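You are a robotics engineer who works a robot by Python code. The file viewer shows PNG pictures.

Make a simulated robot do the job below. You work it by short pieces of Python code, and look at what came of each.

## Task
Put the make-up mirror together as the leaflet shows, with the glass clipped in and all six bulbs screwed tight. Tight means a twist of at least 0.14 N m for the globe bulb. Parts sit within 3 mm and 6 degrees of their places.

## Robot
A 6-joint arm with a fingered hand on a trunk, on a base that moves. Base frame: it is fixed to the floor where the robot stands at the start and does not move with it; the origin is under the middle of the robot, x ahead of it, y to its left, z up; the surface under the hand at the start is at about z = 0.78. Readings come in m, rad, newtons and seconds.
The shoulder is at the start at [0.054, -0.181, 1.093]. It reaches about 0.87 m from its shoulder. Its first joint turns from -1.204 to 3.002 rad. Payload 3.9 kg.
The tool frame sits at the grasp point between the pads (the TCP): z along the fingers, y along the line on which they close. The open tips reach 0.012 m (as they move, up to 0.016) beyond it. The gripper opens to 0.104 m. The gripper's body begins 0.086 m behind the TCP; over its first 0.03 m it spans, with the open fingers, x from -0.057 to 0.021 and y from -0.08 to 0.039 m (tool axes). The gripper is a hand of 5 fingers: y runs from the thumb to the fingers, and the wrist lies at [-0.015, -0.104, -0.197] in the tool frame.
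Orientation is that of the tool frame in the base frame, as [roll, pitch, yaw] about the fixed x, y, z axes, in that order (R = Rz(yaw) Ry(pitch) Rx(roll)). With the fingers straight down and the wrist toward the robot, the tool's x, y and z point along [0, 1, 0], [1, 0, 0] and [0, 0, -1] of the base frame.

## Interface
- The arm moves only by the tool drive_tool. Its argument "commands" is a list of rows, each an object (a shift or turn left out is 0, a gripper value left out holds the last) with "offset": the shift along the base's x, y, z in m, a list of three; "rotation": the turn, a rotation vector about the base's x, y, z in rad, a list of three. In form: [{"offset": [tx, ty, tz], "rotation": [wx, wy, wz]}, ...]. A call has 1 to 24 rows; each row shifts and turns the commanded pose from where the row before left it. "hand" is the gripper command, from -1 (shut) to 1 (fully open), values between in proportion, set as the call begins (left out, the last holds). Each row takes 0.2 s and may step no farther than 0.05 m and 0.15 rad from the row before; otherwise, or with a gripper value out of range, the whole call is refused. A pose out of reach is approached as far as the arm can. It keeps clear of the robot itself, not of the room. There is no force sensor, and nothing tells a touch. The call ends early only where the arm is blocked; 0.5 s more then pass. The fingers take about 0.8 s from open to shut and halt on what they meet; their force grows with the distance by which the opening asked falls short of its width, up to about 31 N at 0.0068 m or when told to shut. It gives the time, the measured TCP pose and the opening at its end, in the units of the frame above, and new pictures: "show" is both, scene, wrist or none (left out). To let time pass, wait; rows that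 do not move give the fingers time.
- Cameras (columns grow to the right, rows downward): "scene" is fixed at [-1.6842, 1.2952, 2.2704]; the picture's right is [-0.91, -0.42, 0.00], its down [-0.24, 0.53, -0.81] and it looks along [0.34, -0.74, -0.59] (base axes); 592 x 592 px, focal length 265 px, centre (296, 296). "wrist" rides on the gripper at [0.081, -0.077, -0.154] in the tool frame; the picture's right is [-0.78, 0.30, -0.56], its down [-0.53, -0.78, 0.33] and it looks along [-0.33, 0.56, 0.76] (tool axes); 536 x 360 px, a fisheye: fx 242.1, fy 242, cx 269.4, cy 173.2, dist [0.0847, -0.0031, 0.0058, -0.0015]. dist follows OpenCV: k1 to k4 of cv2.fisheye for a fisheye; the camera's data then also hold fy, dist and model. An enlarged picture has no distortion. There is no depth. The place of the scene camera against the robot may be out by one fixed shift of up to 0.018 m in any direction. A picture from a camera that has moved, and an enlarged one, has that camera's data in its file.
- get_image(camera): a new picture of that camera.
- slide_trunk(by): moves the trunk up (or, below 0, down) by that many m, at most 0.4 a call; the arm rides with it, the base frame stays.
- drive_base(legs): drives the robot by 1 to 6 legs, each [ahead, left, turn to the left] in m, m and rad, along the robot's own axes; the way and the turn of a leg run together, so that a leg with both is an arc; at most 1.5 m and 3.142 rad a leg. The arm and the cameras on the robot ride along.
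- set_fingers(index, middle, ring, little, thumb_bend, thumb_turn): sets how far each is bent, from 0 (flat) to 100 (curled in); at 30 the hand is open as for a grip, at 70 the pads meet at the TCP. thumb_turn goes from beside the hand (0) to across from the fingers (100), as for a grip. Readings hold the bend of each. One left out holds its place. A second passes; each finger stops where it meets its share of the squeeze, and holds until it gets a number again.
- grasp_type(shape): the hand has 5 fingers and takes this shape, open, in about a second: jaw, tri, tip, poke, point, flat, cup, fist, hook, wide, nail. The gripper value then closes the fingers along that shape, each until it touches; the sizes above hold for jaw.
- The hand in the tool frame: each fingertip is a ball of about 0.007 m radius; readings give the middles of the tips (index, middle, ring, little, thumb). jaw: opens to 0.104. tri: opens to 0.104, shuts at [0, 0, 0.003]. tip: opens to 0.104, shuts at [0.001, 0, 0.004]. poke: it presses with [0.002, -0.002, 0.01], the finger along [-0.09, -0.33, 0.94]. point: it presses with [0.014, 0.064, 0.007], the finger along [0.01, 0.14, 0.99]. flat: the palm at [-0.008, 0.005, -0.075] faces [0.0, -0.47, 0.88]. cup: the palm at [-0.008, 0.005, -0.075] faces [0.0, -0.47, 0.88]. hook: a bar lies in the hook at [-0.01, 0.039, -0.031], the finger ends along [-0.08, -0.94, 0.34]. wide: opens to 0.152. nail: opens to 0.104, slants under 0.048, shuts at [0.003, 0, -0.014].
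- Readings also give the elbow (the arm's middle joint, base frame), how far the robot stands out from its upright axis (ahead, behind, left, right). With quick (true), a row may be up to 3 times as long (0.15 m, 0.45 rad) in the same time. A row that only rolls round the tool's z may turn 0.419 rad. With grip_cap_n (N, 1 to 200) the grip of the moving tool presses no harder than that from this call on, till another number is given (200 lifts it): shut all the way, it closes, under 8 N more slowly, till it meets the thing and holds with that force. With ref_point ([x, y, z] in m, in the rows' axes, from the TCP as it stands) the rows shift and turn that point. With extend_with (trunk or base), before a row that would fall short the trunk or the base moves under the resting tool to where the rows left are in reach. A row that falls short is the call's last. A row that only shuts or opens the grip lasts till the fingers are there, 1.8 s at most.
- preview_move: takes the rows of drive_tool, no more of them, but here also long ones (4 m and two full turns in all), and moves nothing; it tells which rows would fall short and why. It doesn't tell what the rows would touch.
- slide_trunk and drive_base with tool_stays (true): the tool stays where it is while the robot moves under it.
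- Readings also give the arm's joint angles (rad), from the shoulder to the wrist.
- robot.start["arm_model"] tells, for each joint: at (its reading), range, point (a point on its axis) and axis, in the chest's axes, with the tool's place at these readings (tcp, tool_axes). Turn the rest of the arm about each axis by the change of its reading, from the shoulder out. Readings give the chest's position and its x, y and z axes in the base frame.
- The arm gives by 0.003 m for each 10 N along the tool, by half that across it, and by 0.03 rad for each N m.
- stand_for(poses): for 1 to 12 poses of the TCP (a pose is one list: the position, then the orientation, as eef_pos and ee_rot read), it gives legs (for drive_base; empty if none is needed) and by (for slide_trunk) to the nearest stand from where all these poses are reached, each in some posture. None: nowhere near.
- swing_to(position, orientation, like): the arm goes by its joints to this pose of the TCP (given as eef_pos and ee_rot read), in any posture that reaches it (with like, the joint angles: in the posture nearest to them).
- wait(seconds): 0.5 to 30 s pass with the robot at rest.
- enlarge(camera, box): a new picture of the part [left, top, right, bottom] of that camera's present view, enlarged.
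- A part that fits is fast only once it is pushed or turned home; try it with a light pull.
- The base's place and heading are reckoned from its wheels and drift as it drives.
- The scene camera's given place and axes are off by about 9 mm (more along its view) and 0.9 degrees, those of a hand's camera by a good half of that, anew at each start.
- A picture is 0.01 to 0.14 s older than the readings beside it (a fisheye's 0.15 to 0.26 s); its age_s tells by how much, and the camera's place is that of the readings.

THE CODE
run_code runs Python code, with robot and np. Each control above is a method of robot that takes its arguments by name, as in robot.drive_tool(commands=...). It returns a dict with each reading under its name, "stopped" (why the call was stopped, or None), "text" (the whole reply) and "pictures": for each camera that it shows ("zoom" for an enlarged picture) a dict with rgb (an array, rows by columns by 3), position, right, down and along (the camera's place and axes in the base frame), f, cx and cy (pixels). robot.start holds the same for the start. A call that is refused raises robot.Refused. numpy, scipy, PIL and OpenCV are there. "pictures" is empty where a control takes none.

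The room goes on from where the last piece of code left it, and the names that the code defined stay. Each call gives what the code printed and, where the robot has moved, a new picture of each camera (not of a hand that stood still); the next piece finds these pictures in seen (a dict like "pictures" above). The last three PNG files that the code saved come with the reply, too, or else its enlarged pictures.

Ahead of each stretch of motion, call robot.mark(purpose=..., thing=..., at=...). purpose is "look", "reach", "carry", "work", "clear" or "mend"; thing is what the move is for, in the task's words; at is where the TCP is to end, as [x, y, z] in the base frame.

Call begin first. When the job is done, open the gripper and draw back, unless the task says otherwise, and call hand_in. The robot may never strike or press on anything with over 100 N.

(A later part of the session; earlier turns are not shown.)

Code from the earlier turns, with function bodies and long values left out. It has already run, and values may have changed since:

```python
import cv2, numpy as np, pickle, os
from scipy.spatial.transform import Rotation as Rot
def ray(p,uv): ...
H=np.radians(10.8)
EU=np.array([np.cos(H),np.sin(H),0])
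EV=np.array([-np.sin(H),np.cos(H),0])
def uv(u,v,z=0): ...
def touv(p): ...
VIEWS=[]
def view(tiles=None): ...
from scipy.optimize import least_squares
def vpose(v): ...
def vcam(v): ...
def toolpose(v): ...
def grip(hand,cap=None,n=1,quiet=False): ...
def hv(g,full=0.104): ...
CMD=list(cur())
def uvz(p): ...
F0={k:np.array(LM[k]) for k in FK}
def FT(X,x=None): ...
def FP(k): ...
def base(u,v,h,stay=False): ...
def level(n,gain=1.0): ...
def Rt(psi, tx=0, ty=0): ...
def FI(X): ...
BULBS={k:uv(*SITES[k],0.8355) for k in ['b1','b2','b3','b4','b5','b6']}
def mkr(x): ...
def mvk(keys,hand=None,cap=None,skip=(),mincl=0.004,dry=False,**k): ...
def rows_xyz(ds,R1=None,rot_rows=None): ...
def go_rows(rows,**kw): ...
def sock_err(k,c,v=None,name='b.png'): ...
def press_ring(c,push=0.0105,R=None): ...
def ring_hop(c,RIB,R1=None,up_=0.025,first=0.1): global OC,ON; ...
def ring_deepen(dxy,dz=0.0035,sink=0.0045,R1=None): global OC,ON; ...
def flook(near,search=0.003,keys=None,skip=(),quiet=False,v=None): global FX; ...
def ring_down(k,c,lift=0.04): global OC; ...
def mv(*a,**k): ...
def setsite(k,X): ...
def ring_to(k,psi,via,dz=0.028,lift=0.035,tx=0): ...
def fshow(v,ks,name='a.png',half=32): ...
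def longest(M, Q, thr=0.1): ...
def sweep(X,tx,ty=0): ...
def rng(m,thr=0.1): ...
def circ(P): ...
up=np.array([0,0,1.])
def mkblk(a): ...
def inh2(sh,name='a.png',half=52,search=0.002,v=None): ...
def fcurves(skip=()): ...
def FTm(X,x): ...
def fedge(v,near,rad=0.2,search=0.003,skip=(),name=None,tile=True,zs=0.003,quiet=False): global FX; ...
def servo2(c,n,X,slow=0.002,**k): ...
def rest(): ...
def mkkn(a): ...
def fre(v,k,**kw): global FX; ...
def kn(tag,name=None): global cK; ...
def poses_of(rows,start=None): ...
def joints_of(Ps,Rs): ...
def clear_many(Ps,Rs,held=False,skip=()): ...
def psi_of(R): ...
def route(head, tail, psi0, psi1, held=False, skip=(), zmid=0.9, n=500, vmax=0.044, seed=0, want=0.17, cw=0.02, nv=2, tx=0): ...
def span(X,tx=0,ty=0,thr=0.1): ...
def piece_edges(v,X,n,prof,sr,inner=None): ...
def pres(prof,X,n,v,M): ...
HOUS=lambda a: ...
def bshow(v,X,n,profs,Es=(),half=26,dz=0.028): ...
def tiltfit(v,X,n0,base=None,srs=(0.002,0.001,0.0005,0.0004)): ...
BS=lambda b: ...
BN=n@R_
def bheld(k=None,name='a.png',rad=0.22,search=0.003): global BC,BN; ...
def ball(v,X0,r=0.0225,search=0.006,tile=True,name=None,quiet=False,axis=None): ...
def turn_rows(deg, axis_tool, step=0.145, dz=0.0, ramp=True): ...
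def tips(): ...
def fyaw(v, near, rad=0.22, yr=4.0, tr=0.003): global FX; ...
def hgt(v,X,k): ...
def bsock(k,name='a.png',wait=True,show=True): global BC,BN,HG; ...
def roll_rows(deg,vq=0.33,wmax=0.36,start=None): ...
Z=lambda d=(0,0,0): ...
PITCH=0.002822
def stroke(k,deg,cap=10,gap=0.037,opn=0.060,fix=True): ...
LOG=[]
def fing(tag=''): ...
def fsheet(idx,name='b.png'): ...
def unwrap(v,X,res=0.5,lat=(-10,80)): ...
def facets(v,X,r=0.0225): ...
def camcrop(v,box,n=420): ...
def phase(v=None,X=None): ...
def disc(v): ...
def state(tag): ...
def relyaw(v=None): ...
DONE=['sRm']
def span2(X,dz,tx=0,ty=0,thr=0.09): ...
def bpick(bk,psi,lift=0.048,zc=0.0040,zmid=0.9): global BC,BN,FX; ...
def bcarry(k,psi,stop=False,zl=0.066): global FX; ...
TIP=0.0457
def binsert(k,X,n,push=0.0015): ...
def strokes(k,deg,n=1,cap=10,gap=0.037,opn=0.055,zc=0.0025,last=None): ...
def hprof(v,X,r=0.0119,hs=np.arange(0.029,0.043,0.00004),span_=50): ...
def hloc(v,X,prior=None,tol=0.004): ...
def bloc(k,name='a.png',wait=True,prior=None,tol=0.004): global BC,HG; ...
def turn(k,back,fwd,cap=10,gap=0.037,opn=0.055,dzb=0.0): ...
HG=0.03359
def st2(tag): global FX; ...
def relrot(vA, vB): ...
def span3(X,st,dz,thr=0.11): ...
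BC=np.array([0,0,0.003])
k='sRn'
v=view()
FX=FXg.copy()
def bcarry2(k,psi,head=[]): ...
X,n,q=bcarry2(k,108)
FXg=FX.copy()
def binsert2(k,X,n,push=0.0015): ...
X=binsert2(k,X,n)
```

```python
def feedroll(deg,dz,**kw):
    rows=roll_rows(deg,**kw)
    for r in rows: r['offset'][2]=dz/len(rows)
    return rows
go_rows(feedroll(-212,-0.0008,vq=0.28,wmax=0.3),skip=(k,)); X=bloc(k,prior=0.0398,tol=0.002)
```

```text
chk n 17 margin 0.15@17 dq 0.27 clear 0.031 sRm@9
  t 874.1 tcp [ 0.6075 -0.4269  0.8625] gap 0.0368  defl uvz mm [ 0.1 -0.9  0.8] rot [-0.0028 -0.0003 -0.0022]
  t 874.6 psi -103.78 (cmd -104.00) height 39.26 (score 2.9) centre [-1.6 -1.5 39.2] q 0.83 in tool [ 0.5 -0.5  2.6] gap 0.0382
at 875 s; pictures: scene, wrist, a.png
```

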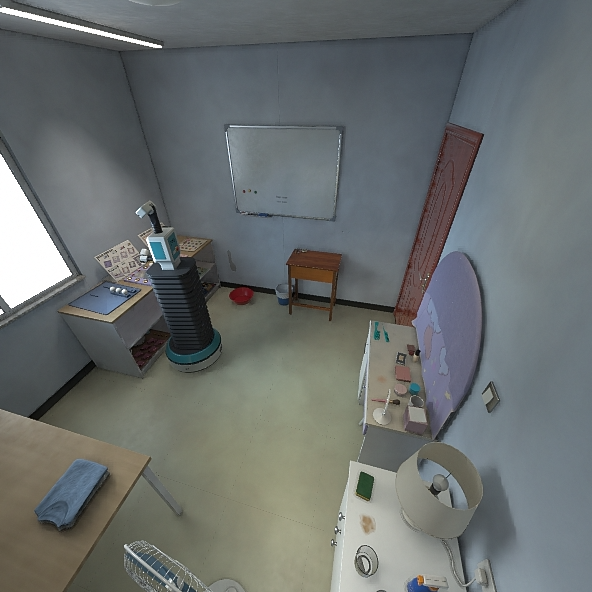

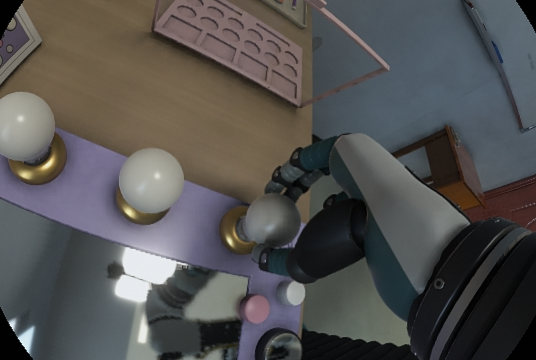

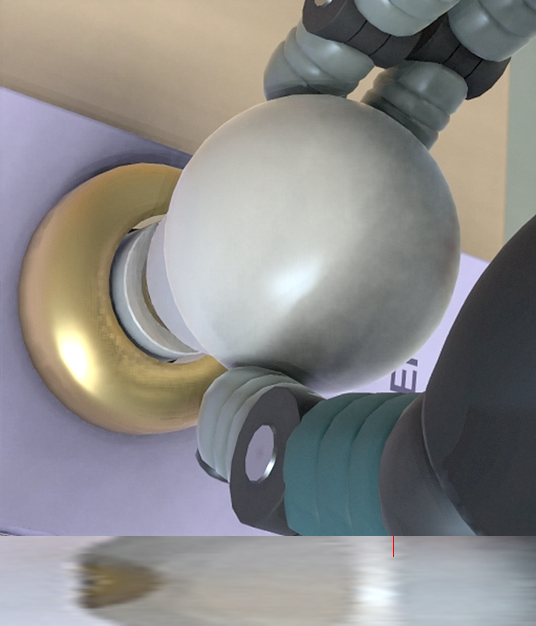

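```python
def turn(k,back,fwd,cap=10,gap=0.037,opn=0.055,dzb=0.0):
    feed=PITCH*fwd/360
    go_rows(Z([0,0,0.0002])+roll_rows(back,vq=0.35,wmax=0.4)+Z([0,0,dzb]),hand=hv(opn),skip=(k,))
    go_rows(Z([0,0,-0.0002])+feedroll(-fwd,-feed,vq=0.33,wmax=0.36),hand=hv(gap),grip_cap_n=cap,skip=(k,))
h0=HG
turn(k,218,221); turn(k,223,223); turn(k,224,224)
X=bloc(k,prior=h0-PITCH*668/360,tol=0.002); print('advance %.2f of %.2f'%((h0-HG)*1000,PITCH*668/0.36))
```

```text
chk n 16 margin 0.16@1 dq 0.34 clear 0.031 sRm@7
  t 878.9 tcp [ 0.607  -0.4246  0.8637] gap 0.0549  defl uvz mm [-0.3  1.4  1.8] rot [0.01   0.0012 0.0022]
  chk n 16 margin 0.14@16 dq 0.32 clear 0.030 sRm@9
  t 883.3 tcp [ 0.6075 -0.4261  0.8613] gap 0.0373  defl uvz mm [ 0.2 -0.1  1.4] rot [-0.0022  0.0017  0.0052]
  chk n 16 margin 0.14@1 dq 0.34 clear 0.030 sRm@7
  t 887.6 tcp [ 0.6078 -0.4256  0.8614] gap 0.0554  defl uvz mm [0.5 0.3 1.3] rot [0.0082 0.0029 0.0023]
  chk n 16 margin 0.14@0 dq 0.32 clear 0.030 sRm@9
  t 891.9 tcp [ 0.6079 -0.4276  0.86  ] gap 0.0385  defl uvz mm [ 0.6 -1.6  1.8] rot [0.0034 0.0021 0.0022]
  chk n 16 margin 0.13@15 dq 0.35 clear 0.029 sRm@7
  t 896.3 tcp [ 0.6088 -0.4263  0.8599] gap 0.0553  defl uvz mm [ 1.5 -0.4  1.5] rot [0.0072 0.0026 0.0019]
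  chk n 16 margin 0.13@0 dq 0.33 clear 0.029 sRm@9
  t 900.8 tcp [ 0.6072 -0.4284  0.8589] gap 0.0368  defl uvz mm [-0.2 -2.4  2.5] rot [ 0.0034 -0.0011 -0.0018]
  t 901.3 psi -106.99 (cmd -107.00) height 34.04 (score 3.1) centre [-0.8 -0.8 34.1] q 0.85 in tool [ 0.1 -0.9  3. ] gap 0.0374
advance 5.22 of 5.24
at 901 s; pictures: scene, wrist, a.png
```

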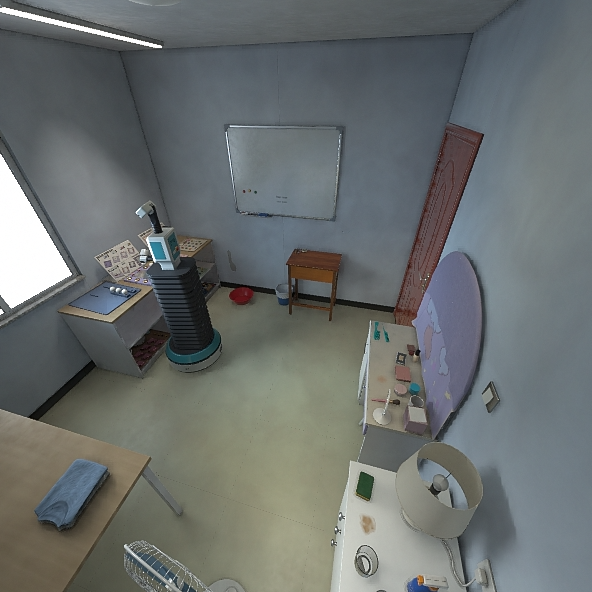

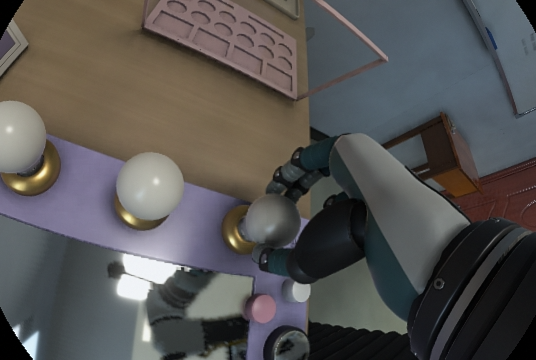

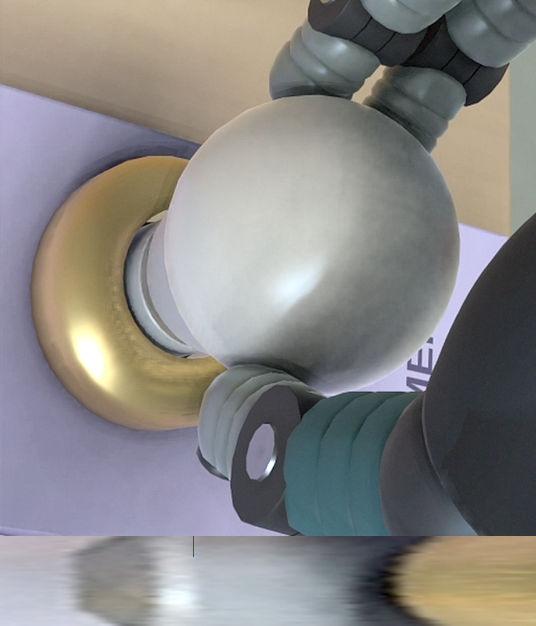

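```python
turn(k,225,200,dzb=-0.0005); st2('b3 seat')
```

```text
chk n 16 margin 0.12@15 dq 0.35 clear 0.028 sRm@7
  t 906.2 tcp [ 0.6069 -0.4262  0.8569] gap 0.0556  defl uvz mm [-0.4 -0.2  0.8] rot [ 0.0023 -0.001   0.0024]
  chk n 15 margin 0.12@0 dq 0.32 clear 0.027 sRm@11
  t 910.5 tcp [ 0.6068 -0.4263  0.8578] gap 0.0379  defl uvz mm [-0.6 -0.4  3.4] rot [ 0.0031 -0.0036 -0.0031]
  t 911.0 psi -82.03 (cmd -82.00) height 32.57 (score 3.4) centre [-0.2 -1.2 30.9] q 0.82 in tool [1.1 0.5 3.9] gap 0.0378
    b3 seat phase (-4.5, 0.024) disc [264.34 257.26] relyaw -79.72 [-1.6  0.4 36.1] frame [-21.4 -29.1  -0.6] -2.31 [[8.4, 26.7, 5.0], [-8.1, 26.3, 3.8], [0.5, -26.8, 3.1]]
at 911 s; pictures: scene, wrist, a.png
```

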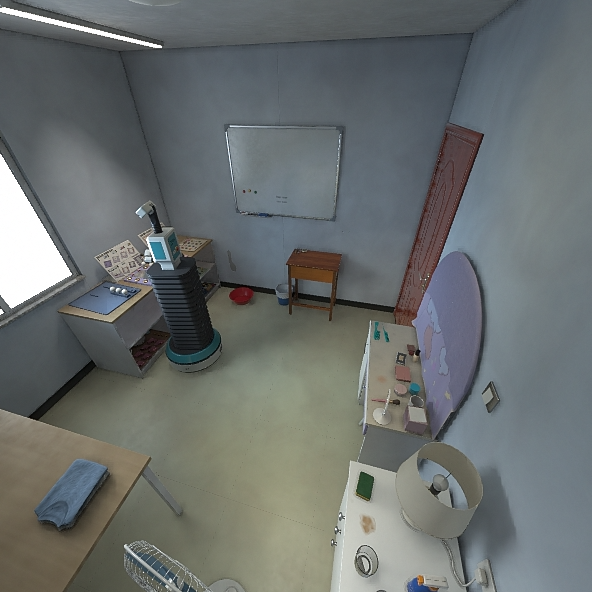

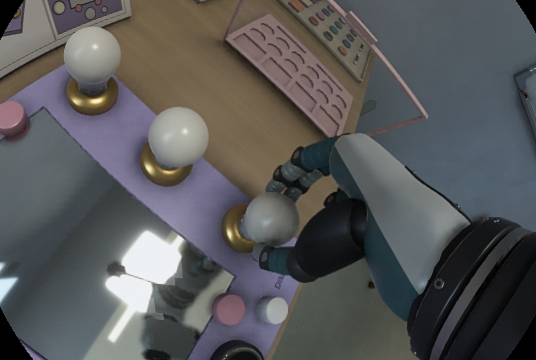

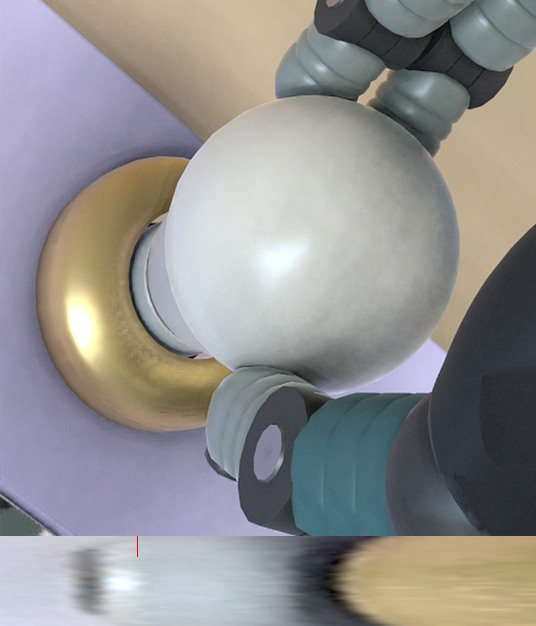

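```python
grip(hv(0.030),20,quiet=True); go_rows(roll_rows(-18,wmax=0.1),skip=(k,)); st2('b3 18')
```

```text
chk n 5 margin 0.21@5 dq 0.06 clear 0.055 sRm@0
  t 913.3 tcp [ 0.6077 -0.4268  0.8561] gap 0.0341  defl uvz mm [ 0.3 -0.9  1.7] rot [ 0.0014 -0.0013  0.005 ]
  t 913.8 psi -99.59 (cmd -100.00) height 32.51 (score 4.0) centre [-0.8 -0.9 32.4] q 0.85 in tool [ 1.1 -0.1  3.3] gap 0.0341
    b3 18 phase (3.71, 0.019) disc [265.96 256.24] relyaw -97.51 [-0.9  0.2 35.9] frame [-23.2 -28.7   0.2] -2.08 [[9.4, 24.5, 4.0], [-8.2, 25.0, 2.6], [-1.2, -25.5, 3.6]]
at 914 s; pictures: scene, wrist, a.png
```

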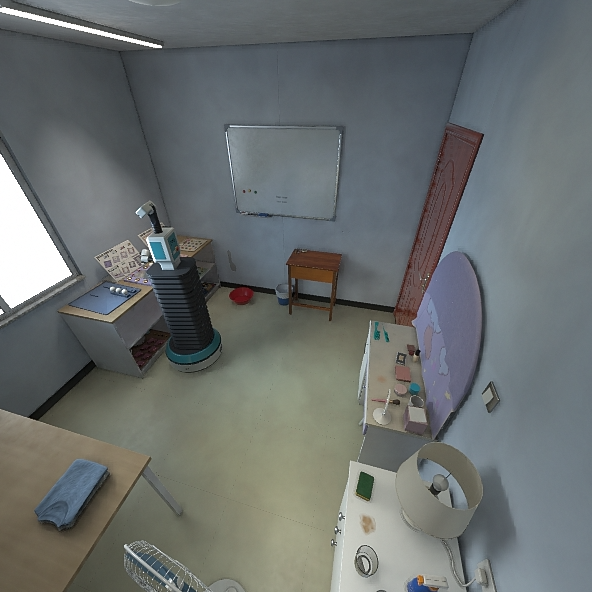

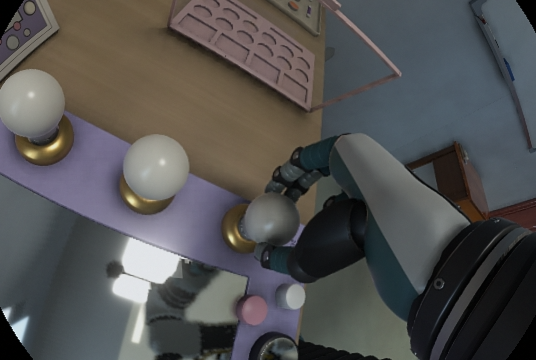

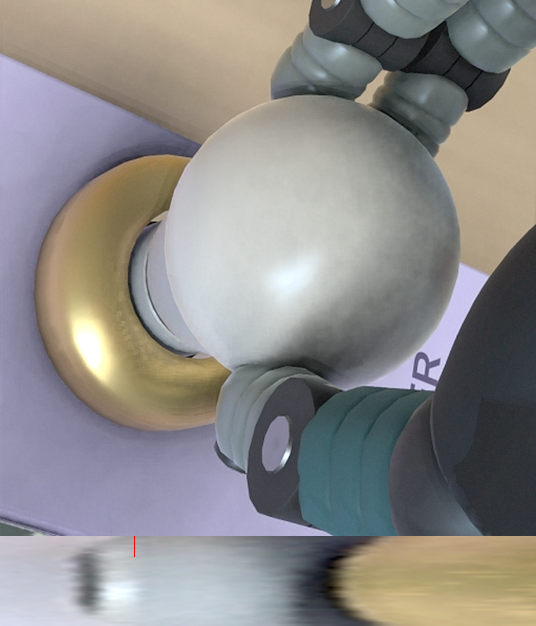

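```python
go_rows(roll_rows(-4,wmax=0.06),skip=(k,)); st2('b3 22'); vA=VIEWS[-1]
```

```text
chk n 3 margin 0.18@3 dq 0.03 clear 0.063 sRm@3
  t 915.3 tcp [ 0.6074 -0.4271  0.8562] gap 0.0344  defl uvz mm [ 0.1 -1.1  1.8] rot [0.0011 0.0018 0.0078]
  t 915.8 psi -103.48 (cmd -104.00) height 32.39 (score 4.0) centre [-1.6 -1.4 32.8] q 0.85 in tool [ 0.9 -0.5  3.3] gap 0.0342
    b3 22 phase (-3.06, 0.021) disc [264.85 255.99] relyaw -101.38 [-0.8  0.  35.9] frame [-23.9 -29.3   0.6] -2.1 [[8.5, 25.0, 3.8], [-10.5, 24.5, 3.6], [-0.3, -26.8, 2.8]]
at 916 s; pictures: scene, wrist, a.png
```

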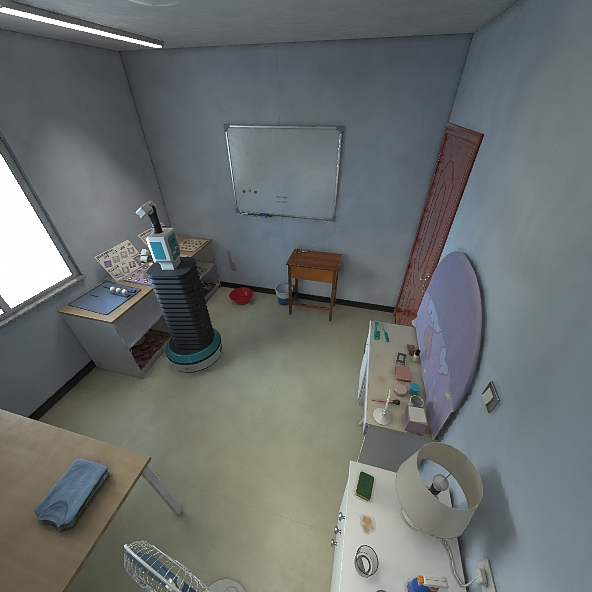

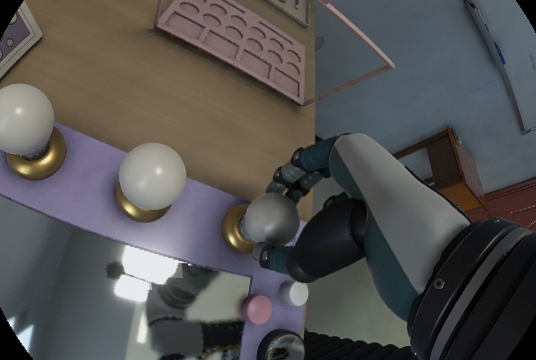

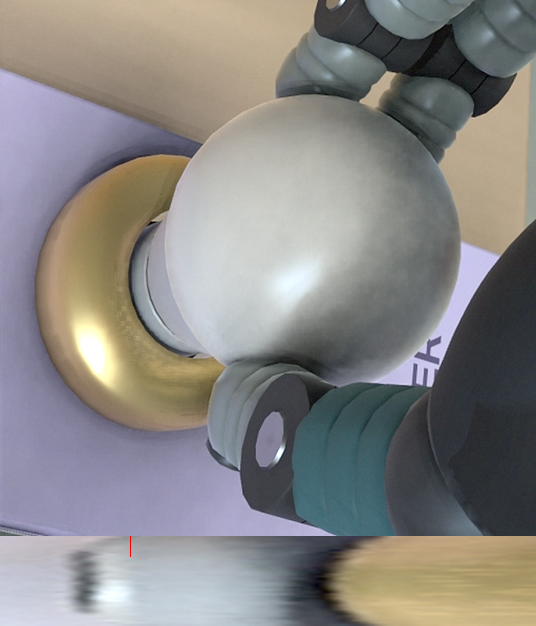

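```python
robot.mark(purpose='clear',thing='bulb',at=[float(x) for x in CMD[0]])
grip(hv(0.056),quiet=True); st2('b3 open'); vB=VIEWS[-1]
def spring(vA,vB):
    p0,p1=relrot(vA,vB); cv=vcam(vA); P,Rc=vpose(vA)
    D=np.array([ray(cv,*p) for p in p0]) if True else None
    return p0,p1,D
try:
    p0,p1,D=spring(vA,vB); print(D.shape)
except Exception as e: print(e)
```

```text
t 917.8 psi -103.94 (cmd -104.00) height 32.48 (score 4.1) centre [-0.4 -1.1 31.4] q 0.82 in tool [ 0.3 -0.1  3.5] gap 0.0568
    b3 open phase (-3.07, 0.023) disc [261.81 267.5 ] relyaw -101.70 [-0.1  0.1 36.2] frame [-22.5 -29.   -0.8] -2.24 [[9.1, 35.5, 4.6], [-9.4, 35.5, 3.7], [-0.3, -35.4, 2.9]]
ray() takes 2 positional arguments but 3 were given
at 918 s; pictures: scene, wrist, a.png
```

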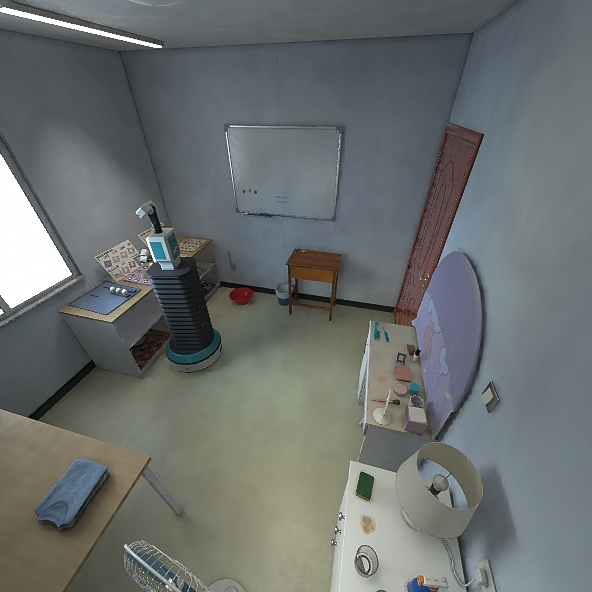

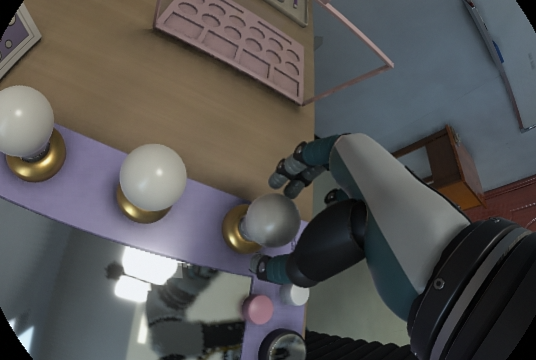

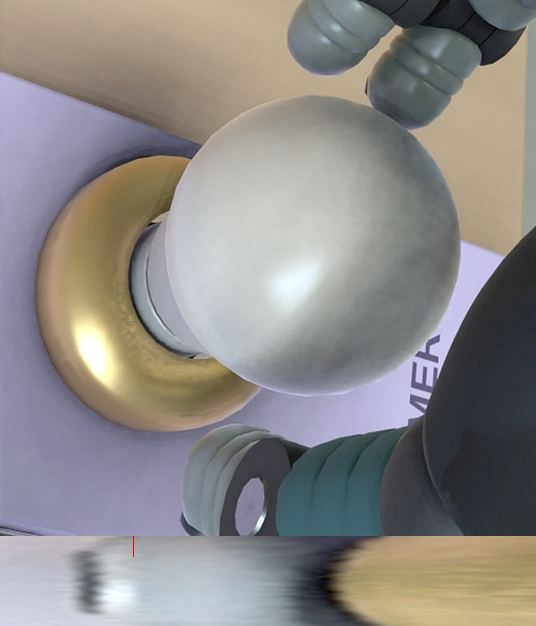

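```python
def spring(vA,vB):
    p0,p1=relrot(vA,vB); cv=vcam(vA); P,Rc=vpose(vA); D0=ray(cv,p0); D1=ray(cv,p1); p_,R_=toolpose(vA)
    t=np.where(D0[:,2]<-0.02,(0.795-P[2])/np.minimum(D0[:,2],-0.02),2.0); X=P+D0*t[:,None]; Y=uvz(FI(p_))
    U=(X@EU); Vv=X@EV; off=(U<0.49)|(U>1.15)|(Vv<-1.0)|(Vv>0.5); t[off]=1.6
    # the leaflet's plane
    nl=-EU*0.9063+up*0.4226; tl=((uv(0.905,0,0.78)-P)@nl)/(D0@nl); Xl=P+D0*tl[:,None]; lf=(tl>0)&(Xl[:,2]>0.785)&(Xl[:,2]<1.08)&(Xl@EV<-0.14)&(Xl@EV>-0.6); t[lf]=tl[lf]
    X=P+D0*t[:,None]
    def res(x):
        Q=Rot.from_rotvec(x[3:]).as_matrix(); P2=p_+x[:3]+Q@(P-p_); W=(X-P2)@Q; W/=np.linalg.norm(W,axis=1,keepdims=True); return ((W-D1)*242).ravel()
    s=least_squares(res,np.zeros(6),loss='cauchy',f_scale=0.1,x_scale=[.001]*3+[.005]*3); cov=np.linalg.inv(s.jac.T@s.jac)*0.1**2
    print('  spring: shift in tool mm',(s.x[:3]@R_*1000).round(2),'turn in tool deg',np.degrees(s.x[3:]@R_).round(3),'+-%.3f'%np.degrees(np.sqrt(cov[5,5])),'-> %.2f N m'%((s.x[3:]@R_)[2]/0.03),'n',len(X),'med res %.2f'%np.median(np.abs(s.fun)))
    return s.x
LG={L['tag']:L['v'] for L in LOG}
spring(LG['22 deg'],LG['open']); spring(LG['b2 19.5'],LG['b2 open']); spring(LG['b3 22'],LG['b3 open']); spring(LG['85'],LG['squeezed'])
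```

```text
spring: shift in tool mm [-0.66  0.17  0.4 ] turn in tool deg [-0.061  0.045  0.738] +-0.004 -> 0.43 N m n 375 med res 0.05
  spring: shift in tool mm [-1.44 -0.66  0.1 ] turn in tool deg [ 0.095 -0.076  0.381] +-0.004 -> 0.22 N m n 298 med res 0.03
  spring: shift in tool mm [ 0.41 -0.18  0.02] turn in tool deg [-0.142  0.057  0.395] +-0.005 -> 0.23 N m n 194 med res 0.09
  spring: shift in tool mm [-0.29 -0.17  0.18] turn in tool deg [ 0.024 -0.011  0.076] +-0.003 -> 0.04 N m n 362 med res 0.03
at 918 s; pictures: none, as the robot has not moved
```

```python
DONE.append(k); BULBS[k]=F0[k]+[0,0,0.0325]; FX=FXg.copy()
res=[]
for u_ in [0.14,0.16,0.175]:
    for v_ in [-0.06,-0.03,0.0,0.03,0.06]:
        for h_ in [18,21,24,27,30,34]:
            for dz in [0.247,0.22,0.19]:
                s=[span3(FP(kk)+[0,0,0.039],(u_,v_,h_),dz) for kk in ['sLf','sLm','sLn']]; b=[span3(FT(BULBS[kk])+[0,0,0.05],(u_,v_,h_),dz) for kk in ['b1','b2','b3']]
                if min(x[2] for x in b)<30 or min(x[2] for x in s)<60: continue
                res.append((round(sum(1100/x[2] for x in s),1),u_,v_,h_,dz,s,b))
res.sort(key=lambda r:r[0])
for r in res[:10]: print(r)
print()
for r in [r for r in res if r[4]==0.247][:8]: print(r)
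print(sorted(set(tuple(np.round([*touv(np.array(v['r']['robot x, y, heading'][:2]+[0]))[:2],np.degrees(v['r']['robot x, y, heading'][2]-H)],2)) for v in VIEWS if 'robot x, y, heading' in v['r']))[::6])
```

```text
(15.1, 0.175, -0.06, 34, 0.247, [(100, -105, 205), (140, -85, 225), (150, -75, 225)], [(115, -70, 185), (145, 35, 110), (130, 65, 65)])
(15.6, 0.175, -0.03, 30, 0.247, [(90, -100, 190), (135, -90, 225), (145, -80, 225)], [(110, -5, 115), (140, 40, 100), (125, 65, 60)])
(15.8, 0.16, -0.06, 34, 0.247, [(90, -95, 185), (135, -85, 220), (150, -75, 225)], [(105, -60, 165), (150, 30, 120), (130, 60, 70)])
(16.0, 0.16, 0.0, 30, 0.247, [(80, -95, 175), (135, -95, 230), (145, -80, 225)], [(105, -75, 180), (140, 20, 120), (125, 50, 75)])
(16.0, 0.175, 0.0, 27, 0.247, [(85, -95, 180), (130, -95, 225), (140, -80, 220)], [(110, -5, 115), (135, 35, 100), (120, 60, 60)])
(16.1, 0.16, -0.03, 30, 0.22, [(90, -100, 190), (130, -85, 215), (140, -70, 210)], [(110, -70, 180), (130, 30, 100), (120, 60, 60)])
(16.2, 0.16, -0.03, 30, 0.247, [(85, -90, 175), (130, -95, 225), (140, -80, 220)], [(105, -65, 170), (145, 30, 115), (125, 60, 65)])
(16.2, 0.175, 0.06, 24, 0.247, [(70, -95, 165), (130, -105, 235), (140, -85, 225)], [(110, -85, 195), (125, 20, 105), (120, 45, 75)])
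(16.3, 0.14, -0.03, 34, 0.247, [(80, -85, 165), (135, -95, 230), (150, -75, 225)], [(100, -60, 160), (140, 5, 135), (130, 40, 90)])
(16.3, 0.16, 0.0, 27, 0.247, [(75, -90, 165), (130, -100, 230), (140, -85, 225)], [(100, -65, 165), (145, 30, 115), (125, 55, 70)])

(15.1, 0.175, -0.06, 34, 0.247, [(100, -105, 205), (140, -85, 225), (150, -75, 225)], [(115, -70, 185), (145, 35, 110), (130, 65, 65)])
(15.6, 0.175, -0.03, 30, 0.247, [(90, -100, 190), (135, -90, 225), (145, -80, 225)], [(110, -5, 115), (140, 40, 100), (125, 65, 60)])
(15.8, 0.16, -0.06, 34, 0.247, [(90, -95, 185), (135, -85, 220), (150, -75, 225)], [(105, -60, 165), (150, 30, 120), (130, 60, 70)])
(16.0, 0.16, 0.0, 30, 0.247, [(80, -95, 175), (135, -95, 230), (145, -80, 225)], [(105, -75, 180), (140, 20, 120), (125, 50, 75)])
(16.0, 0.175, 0.0, 27, 0.247, [(85, -95, 180), (130, -95, 225), (140, -80, 220)], [(110, -5, 115), (135, 35, 100), (120, 60, 60)])
(16.2, 0.16, -0.03, 30, 0.247, [(85, -90, 175), (130, -95, 225), (140, -80, 220)], [(105, -65, 170), (145, 30, 115), (125, 60, 65)])
(16.2, 0.175, 0.06, 24, 0.247, [(70, -95, 165), (130, -105, 235), (140, -85, 225)], [(110, -85, 195), (125, 20, 105), (120, 45, 75)])
(16.3, 0.14, -0.03, 34, 0.247, [(80, -85, 165), (135, -95, 230), (150, -75, 225)], [(100, -60, 160), (140, 5, 135), (130, 40, 90)])
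[(np.float64(0.0), np.float64(-0.0), np.float64(-10.91)), (np.float64(0.18), np.float64(0.1), np.float64(48.84))]
at 918 s; pictures: none, as the robot has not moved
```

```python
robot.mark(purpose='reach',thing='bulb',at=[float(x) for x in FT(BULBS['b1'])])
mvk([(CMD[0]+[0,0,0.05],Rt(-96),0.02)],sm=0.4,skip=('sRn',))
base(0.167,-0.056,34.3); print(psi_of(CMD[1]))
v=view(); FX=FXg.copy(); print(fyaw(v,FP('sLf'),rad=0.3,yr=1.5,tr=0.008))
fedge(v,FP('sLf'),rad=0.3,skip=('k1','k2')+tuple(DONE),search=0.002,zs=0.0018,name='b.png')
```

```text
chk n 4 margin 0.10@4 dq 0.07 clear 0.063 sRm@0
  t 919.0 tcp [ 0.607  -0.427   0.9055] gap 0.0568  defl uvz mm [-0.3 -1.   1.1] rot [-0.0005  0.0011  0.0022]
  t 920.7 base [ 0.1627 -0.0589] 34.69 tcp [ 0.7185 -0.235   0.9072] None
-74.32931590840825
(np.float64(0.15000000000000036), array([0., 0., 0.]))
frame {'sLf': '47/48', 'sLm': '33/48', 'sLn': '48/48', 'pfl': '17/30', 'pfr': '26/30', 'pnl': '5/6', 'oFLoNL': '58/58', 'oNLoNR': '23/23', 'oNRoFR': '5/28', 'oFRoFL': '53/57'} shift [-21.5 -27.7   0.8] rot [-0.03 -0.04 -2.  ] sd mm [0.04 0.03 0.09]
at 921 s; pictures: scene, wrist, b.png
```

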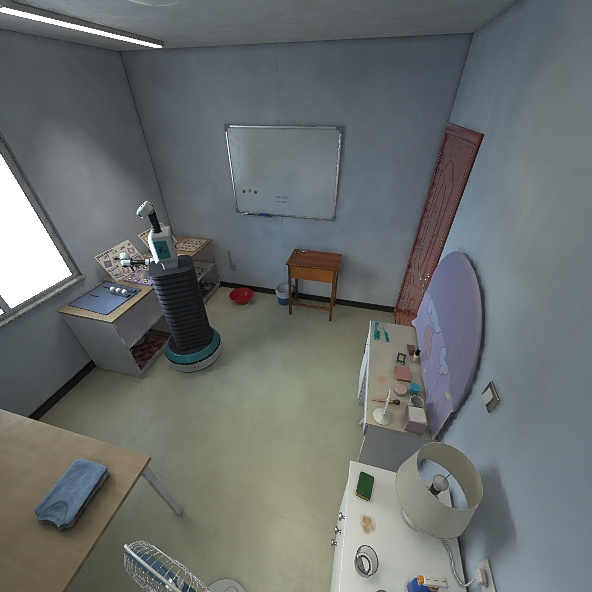

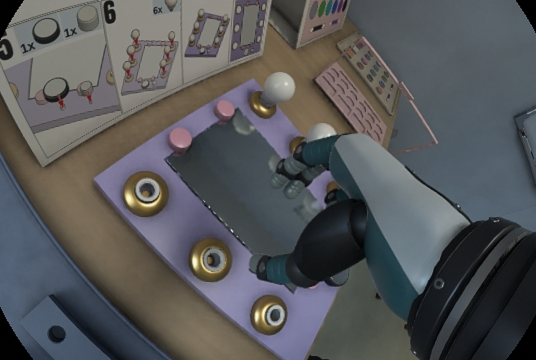

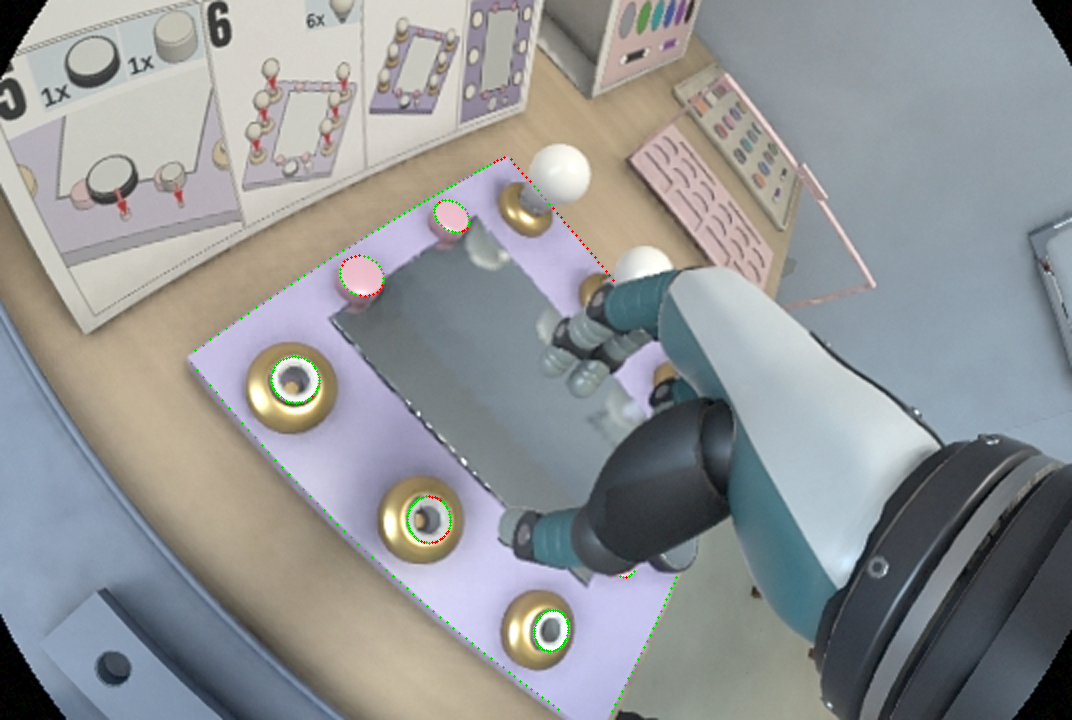

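```python
FXg=FX.copy()
def bpick(bk,psi,lift=0.048,zc=0.0030,zmid=0.9):
    global BC,BN,FX
    FX=FXg.copy(); X=FT(BULBS[bk]); R=Rt(psi); G=X+[0,0,0.042]+uv(0.001,0.001,0); sk=tuple(DONE[-1:])
    keys=route([(CMD[0]+[0,0,lift],CMD[1],0.02)] if lift else [],[(G+[0,0,0.014],R),(G,R,0.012)],psi_of(CMD[1]),psi,zmid=zmid,cw=0.02)
    robot.mark(purpose='reach',thing='bulb',at=[float(x) for x in X])
    mvk(keys,vmax=0.044,hand=hv(0.058),skip=sk); rest()
    v=view(); X,q=ball(v,X); p_,R_=toolpose(v); d=X-p_-R_@np.array([-0.0003,0.0003,zc])
    if q<0.5 or np.linalg.norm(d[:2])>0.008: raise RuntimeError('bulb not where expected')
    mvk([(CMD[0]+d*[1,1,0.25],CMD[1],0.011),(CMD[0]+d*[1,1,0.92],CMD[1],0.013),(CMD[0]+d,CMD[1],0.004)],sm=0.4,skip=(bk,))
    v=view(); X,q=ball(v,X,search=0.004); p_,R_=toolpose(v); BC=(X-p_)@R_; print('  before closing',(BC*1000).round(1))
    if not(q>0.5 and abs(BC[0])<0.003 and abs(BC[1])<0.003 and abs(BC[2]-zc)<0.0025): raise RuntimeError('not centred')
    grip(hv(0.037),12,n=2,quiet=True); BN=np.array([0,0,-1.]); BULBS.pop(bk); return bheld()
for kk in ['sLf','sLm','sLn']: print(kk,[(hz,span(FP(kk)+[0,0,hz])) for hz in [0.07,0.06,0.042,0.035]])
for kk in ['b1','b2','b3']: print(kk,[(hz,span(FT(BULBS[kk])+[0,0,hz])) for hz in [0.07,0.003]])
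X,n,q=bpick('b1',65,lift=0)
```

```text
sLf [(0.07, [(105, -110)]), (0.06, [(100, -105)]), (0.042, [(95, -100)]), (0.035, [(95, -100)])]
sLm [(0.07, [(135, -75)]), (0.06, [(135, -80)]), (0.042, [(140, -85)]), (0.035, [(140, -90)])]
sLn [(0.07, [(45, -65), (150, 95)]), (0.06, [(55, -70), (150, 85)]), (0.042, [(150, -75)]), (0.035, [(150, -75)])]
b1 [(0.07, [(115, -70)]), (0.003, [(100, -55)])]
b2 [(0.07, [(135, 25)]), (0.003, [(135, 30)])]
b3 [(0.07, [(125, 60)]), (0.003, [(145, 60)])]
  route n 21 margin 0.09 dq 0.18 clear [60 60 60 60 60 60 60 60 60 60 60 60 60 60 60 60 55 43 23 22 16 13] [([0.754, -0.103, 0.899], 2), ([0.765, -0.061, 0.896], 47)]
  chk n 21 margin 0.09@0 dq 0.18 clear 0.013 b1@21
  t 925.9 tcp [0.7897 0.0249 0.8761] gap 0.0586  defl uvz mm [ 0.8  1.  -0.5] rot [0.0007 0.003  0.0012]
  ball [0.7866 0.0231 0.836 ] q 0.98 rms 0.04
  chk n 5 margin 0.48@5 dq 0.04 clear 0.029 b2@5
  t 927.7 tcp [0.7858 0.0242 0.8392] gap 0.0586  defl uvz mm [0.1 0.1 0.4] rot [0.0007 0.003  0.0012]
  ball [0.7882 0.0231 0.8337] q 0.90 rms 0.06
  before closing [-0.6  0.4  4.9]
  globe [0.7879 0.023  0.8356] q 0.84 in tool [-0.3  0.5  2.9] lean uv [0.5 0.2] 30 gap 0.0384
at 929 s; pictures: scene, wrist, a.png
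```

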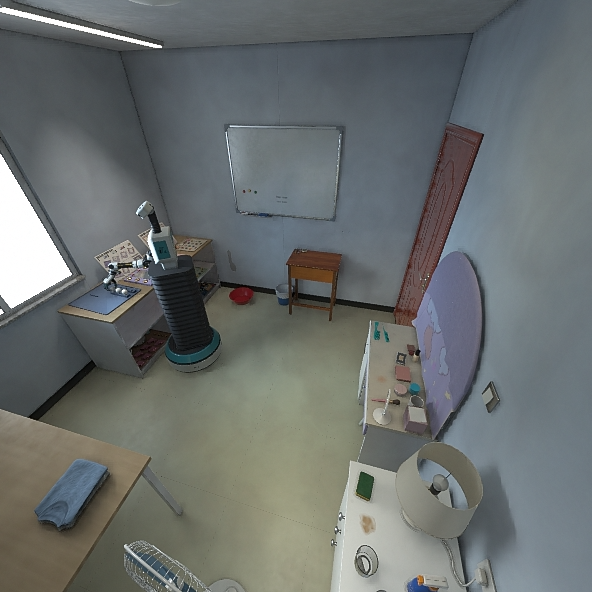

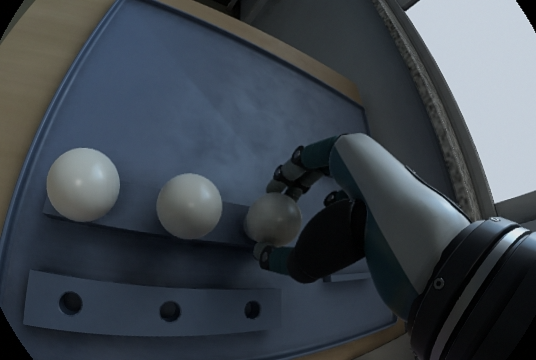

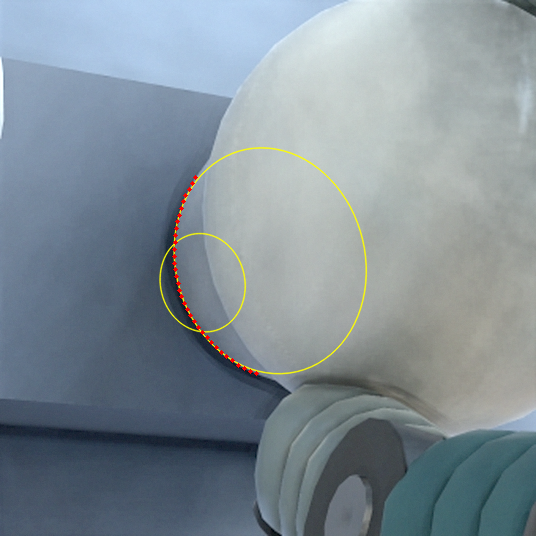

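```python
k='sLf'
ps=np.arange(95,-101,-15.); print((clear_many(np.tile(FP(k)+[0,0,0.036],(len(ps),1)),np.array([Rt(p) for p in ps]))*1000).round())
X,n,q=bcarry(k,92)
```

```text
[29. 29. 29. 29. 29. 29. 29. 29. 29. 29. 29. 29. 29. 29.]
  route n 13 margin 0.32 dq 0.17 clear [-28 -25 -16  -6  12  33  35  32  30  28  26  24  18  16] [([0.794, -0.012, 0.901], 72), ([0.804, -0.121, 0.894], 90)]
  chk n 13 margin 0.32@13 dq 0.17 clear 0.029 b2@0
  t 932.3 tcp [ 0.8118 -0.2085  0.8815] gap 0.0384  defl uvz mm [ 0.1 -0.6 -1. ] rot [0.0024 0.0041 0.0012]
  globe [ 0.812  -0.2095  0.8794] q 0.81 in tool [ 0.5 -0.4  2.8] lean uv [0.3 0.1] 29 gap 0.0378
frame {'sLm': '48/48', 'sLn': '48/48', 'pfl': '11/30', 'pnl': '2/4', 'oFLoNL': '47/52', 'oFRoFL': '20/23'} shift [-19.3 -26.8   1. ] rot [-0.26  0.05 -1.87] sd mm [0.04 0.06 0.09]
  tip to socket [-2.2  -3.46 12.18] centre [-1.96 -3.37 57.88]
at 933 s; pictures: scene, wrist, a.png
```

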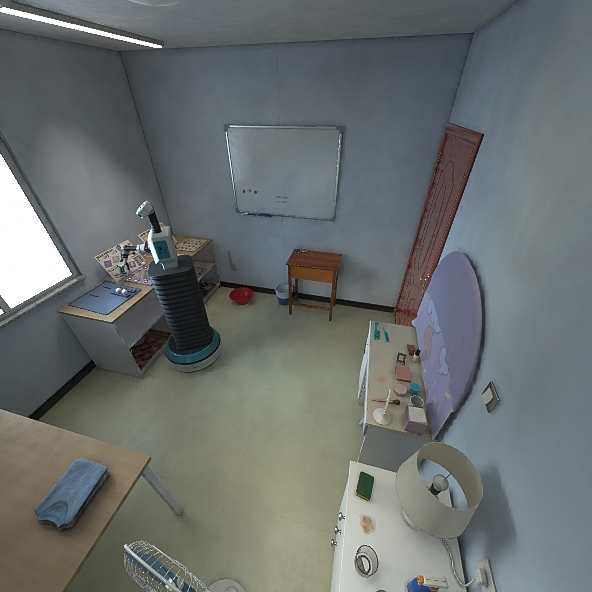

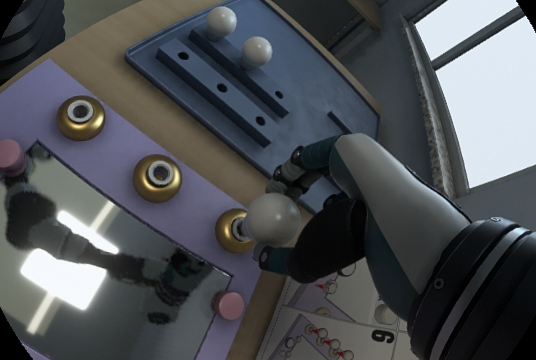

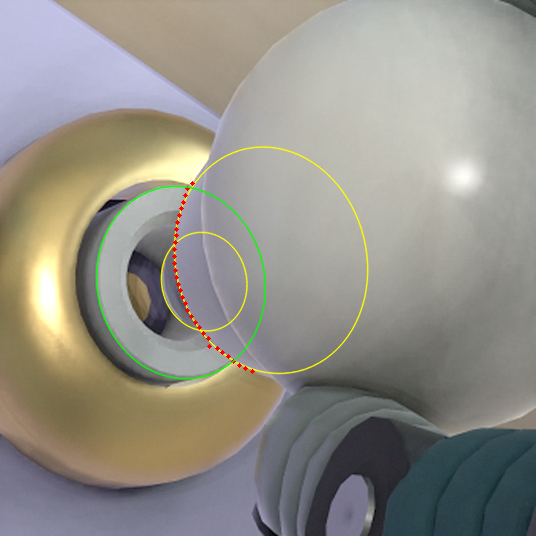

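```python
X=binsert2(k,X,n)
```

```text
chk n 6 margin 0.23@6 dq 0.03 clear 0.086 leaflet@6
  t 934.5 tcp [ 0.8137 -0.206   0.8653] gap 0.0387  defl uvz mm [-0.1 -1.5  1.8] rot [0.0025 0.0031 0.0012]
  t 935.0 psi 92.08 (cmd 92.00) height 40.88 (score 1.6) centre [-1.7 -0.4 39.8] q 0.79 in tool [ 0.7 -0.8  2.3] gap 0.0389
at 935 s; pictures: scene, wrist, a.png
```

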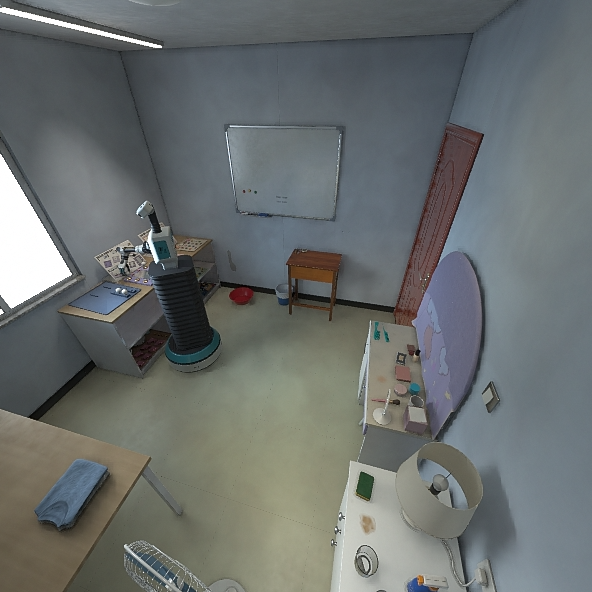

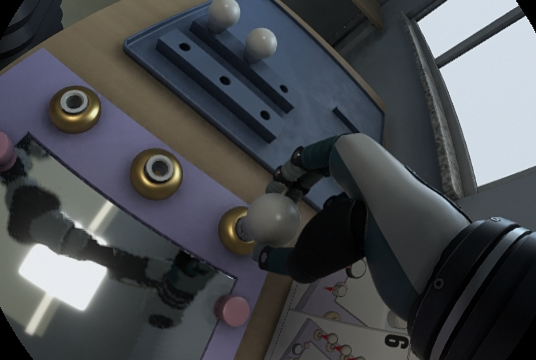

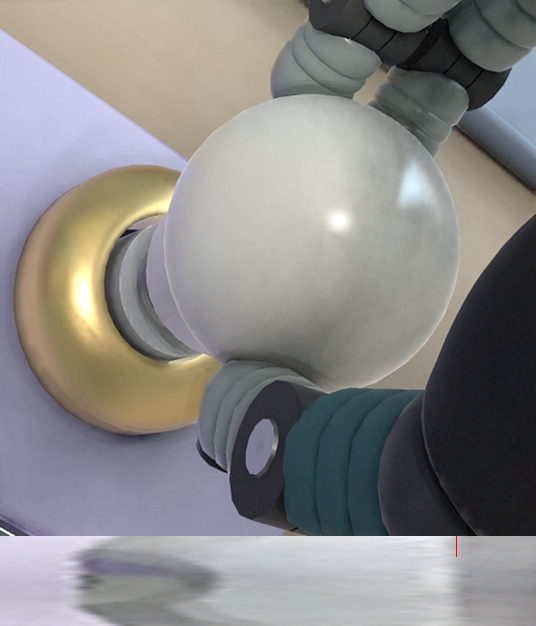

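```python
h0=HG
go_rows(feedroll(-184,-0.0008,vq=0.28,wmax=0.3),skip=(k,)); X=bloc(k,prior=0.0398,tol=0.002); print('advance %.2f of %.2f'%((h0-HG)*1000,PITCH*184/0.36))
```

```text
chk n 15 margin 0.21@15 dq 0.27 clear 0.079 leaflet@15
  t 938.4 tcp [ 0.8141 -0.2039  0.8622] gap 0.0387  defl uvz mm [ 0.3  0.6 -0.5] rot [-0.0007 -0.003   0.0034]
  t 938.9 psi -91.85 (cmd -92.00) height 39.38 (score 2.5) centre [-2.3  0.6 39.3] q 0.76 in tool [-0.   0.   1.9] gap 0.0387
advance 1.50 of 1.44
at 939 s; pictures: scene, wrist, a.png
```

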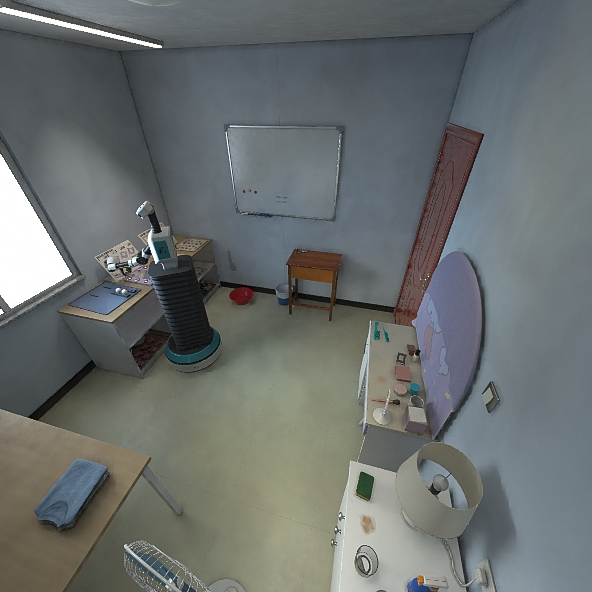

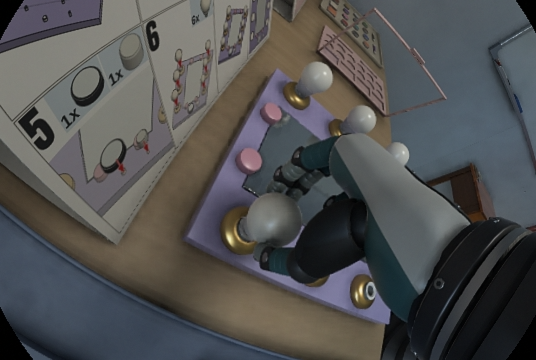

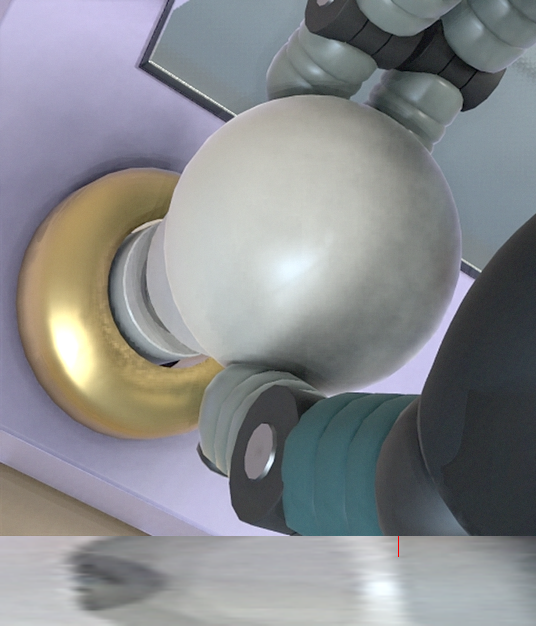

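```python
h0=HG
turn(k,184,184,dzb=0.0003)
for i in range(3): turn(k,184,184)
X=bloc(k,prior=h0-PITCH*736/360,tol=0.0015); print('advance %.2f of %.2f'%((h0-HG)*1000,PITCH*736/0.36)); print('left',(HG-0.03359)/PITCH*360+142)
```

```text
chk n 14 margin 0.21@0 dq 0.33 clear 0.079 leaflet@0
  t 942.9 tcp [ 0.8128 -0.206   0.8617] gap 0.0553  defl uvz mm [-1.  -1.5 -1.5] rot [0.0005 0.003  0.0002]
  chk n 14 margin 0.21@14 dq 0.31 clear 0.078 leaflet@14
  t 947.1 tcp [ 0.8136 -0.2044  0.8606] gap 0.0378  defl uvz mm [-0.2  0.1 -1. ] rot [-0.0018 -0.0069 -0.0006]
  chk n 14 margin 0.21@0 dq 0.33 clear 0.078 leaflet@0
  t 951.0 tcp [ 0.8153 -0.2047  0.8611] gap 0.0552  defl uvz mm [ 1.5 -0.2 -0.7] rot [0.0065 0.0013 0.0072]
  chk n 14 margin 0.21@14 dq 0.31 clear 0.078 leaflet@14
  t 955.2 tcp [ 0.8136 -0.2054  0.8588] gap 0.0374  defl uvz mm [-0.2 -0.9 -1.4] rot [ 0.0004 -0.001  -0.0016]
  chk n 14 margin 0.21@0 dq 0.34 clear 0.078 leaflet@0
  t 959.1 tcp [ 0.8141 -0.2052  0.8585] gap 0.055  defl uvz mm [ 0.3 -0.7 -1.9] rot [ 0.0066  0.0012 -0.0008]
  chk n 14 margin 0.20@14 dq 0.31 clear 0.077 leaflet@14
  t 963.0 tcp [ 0.8147 -0.2044  0.8565] gap 0.0362  defl uvz mm [ 1.   0.1 -2.2] rot [-0.0009 -0.008  -0.0016]
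  chk n 14 margin 0.20@0 dq 0.34 clear 0.077 leaflet@0
  t 966.8 tcp [ 0.8133 -0.2052  0.8588] gap 0.0545  defl uvz mm [-0.4 -0.8 -0.1] rot [0.0056 0.0002 0.0022]
  chk n 14 margin 0.20@14 dq 0.31 clear 0.076 leaflet@14
  t 970.9 tcp [ 0.8121 -0.2052  0.8574] gap 0.0369  defl uvz mm [-1.6 -0.7  0.1] rot [-0.0058 -0.0048  0.0014]
  t 971.5 psi -91.94 (cmd -92.00) height 33.86 (score 3.0) centre [-1.5  1.  34. ] q 0.81 in tool [ 0.2 -0.8  2.2] gap 0.0376
advance 5.52 of 5.77
left 176.44365698084687
at 971 s; pictures: scene, wrist, a.png
```

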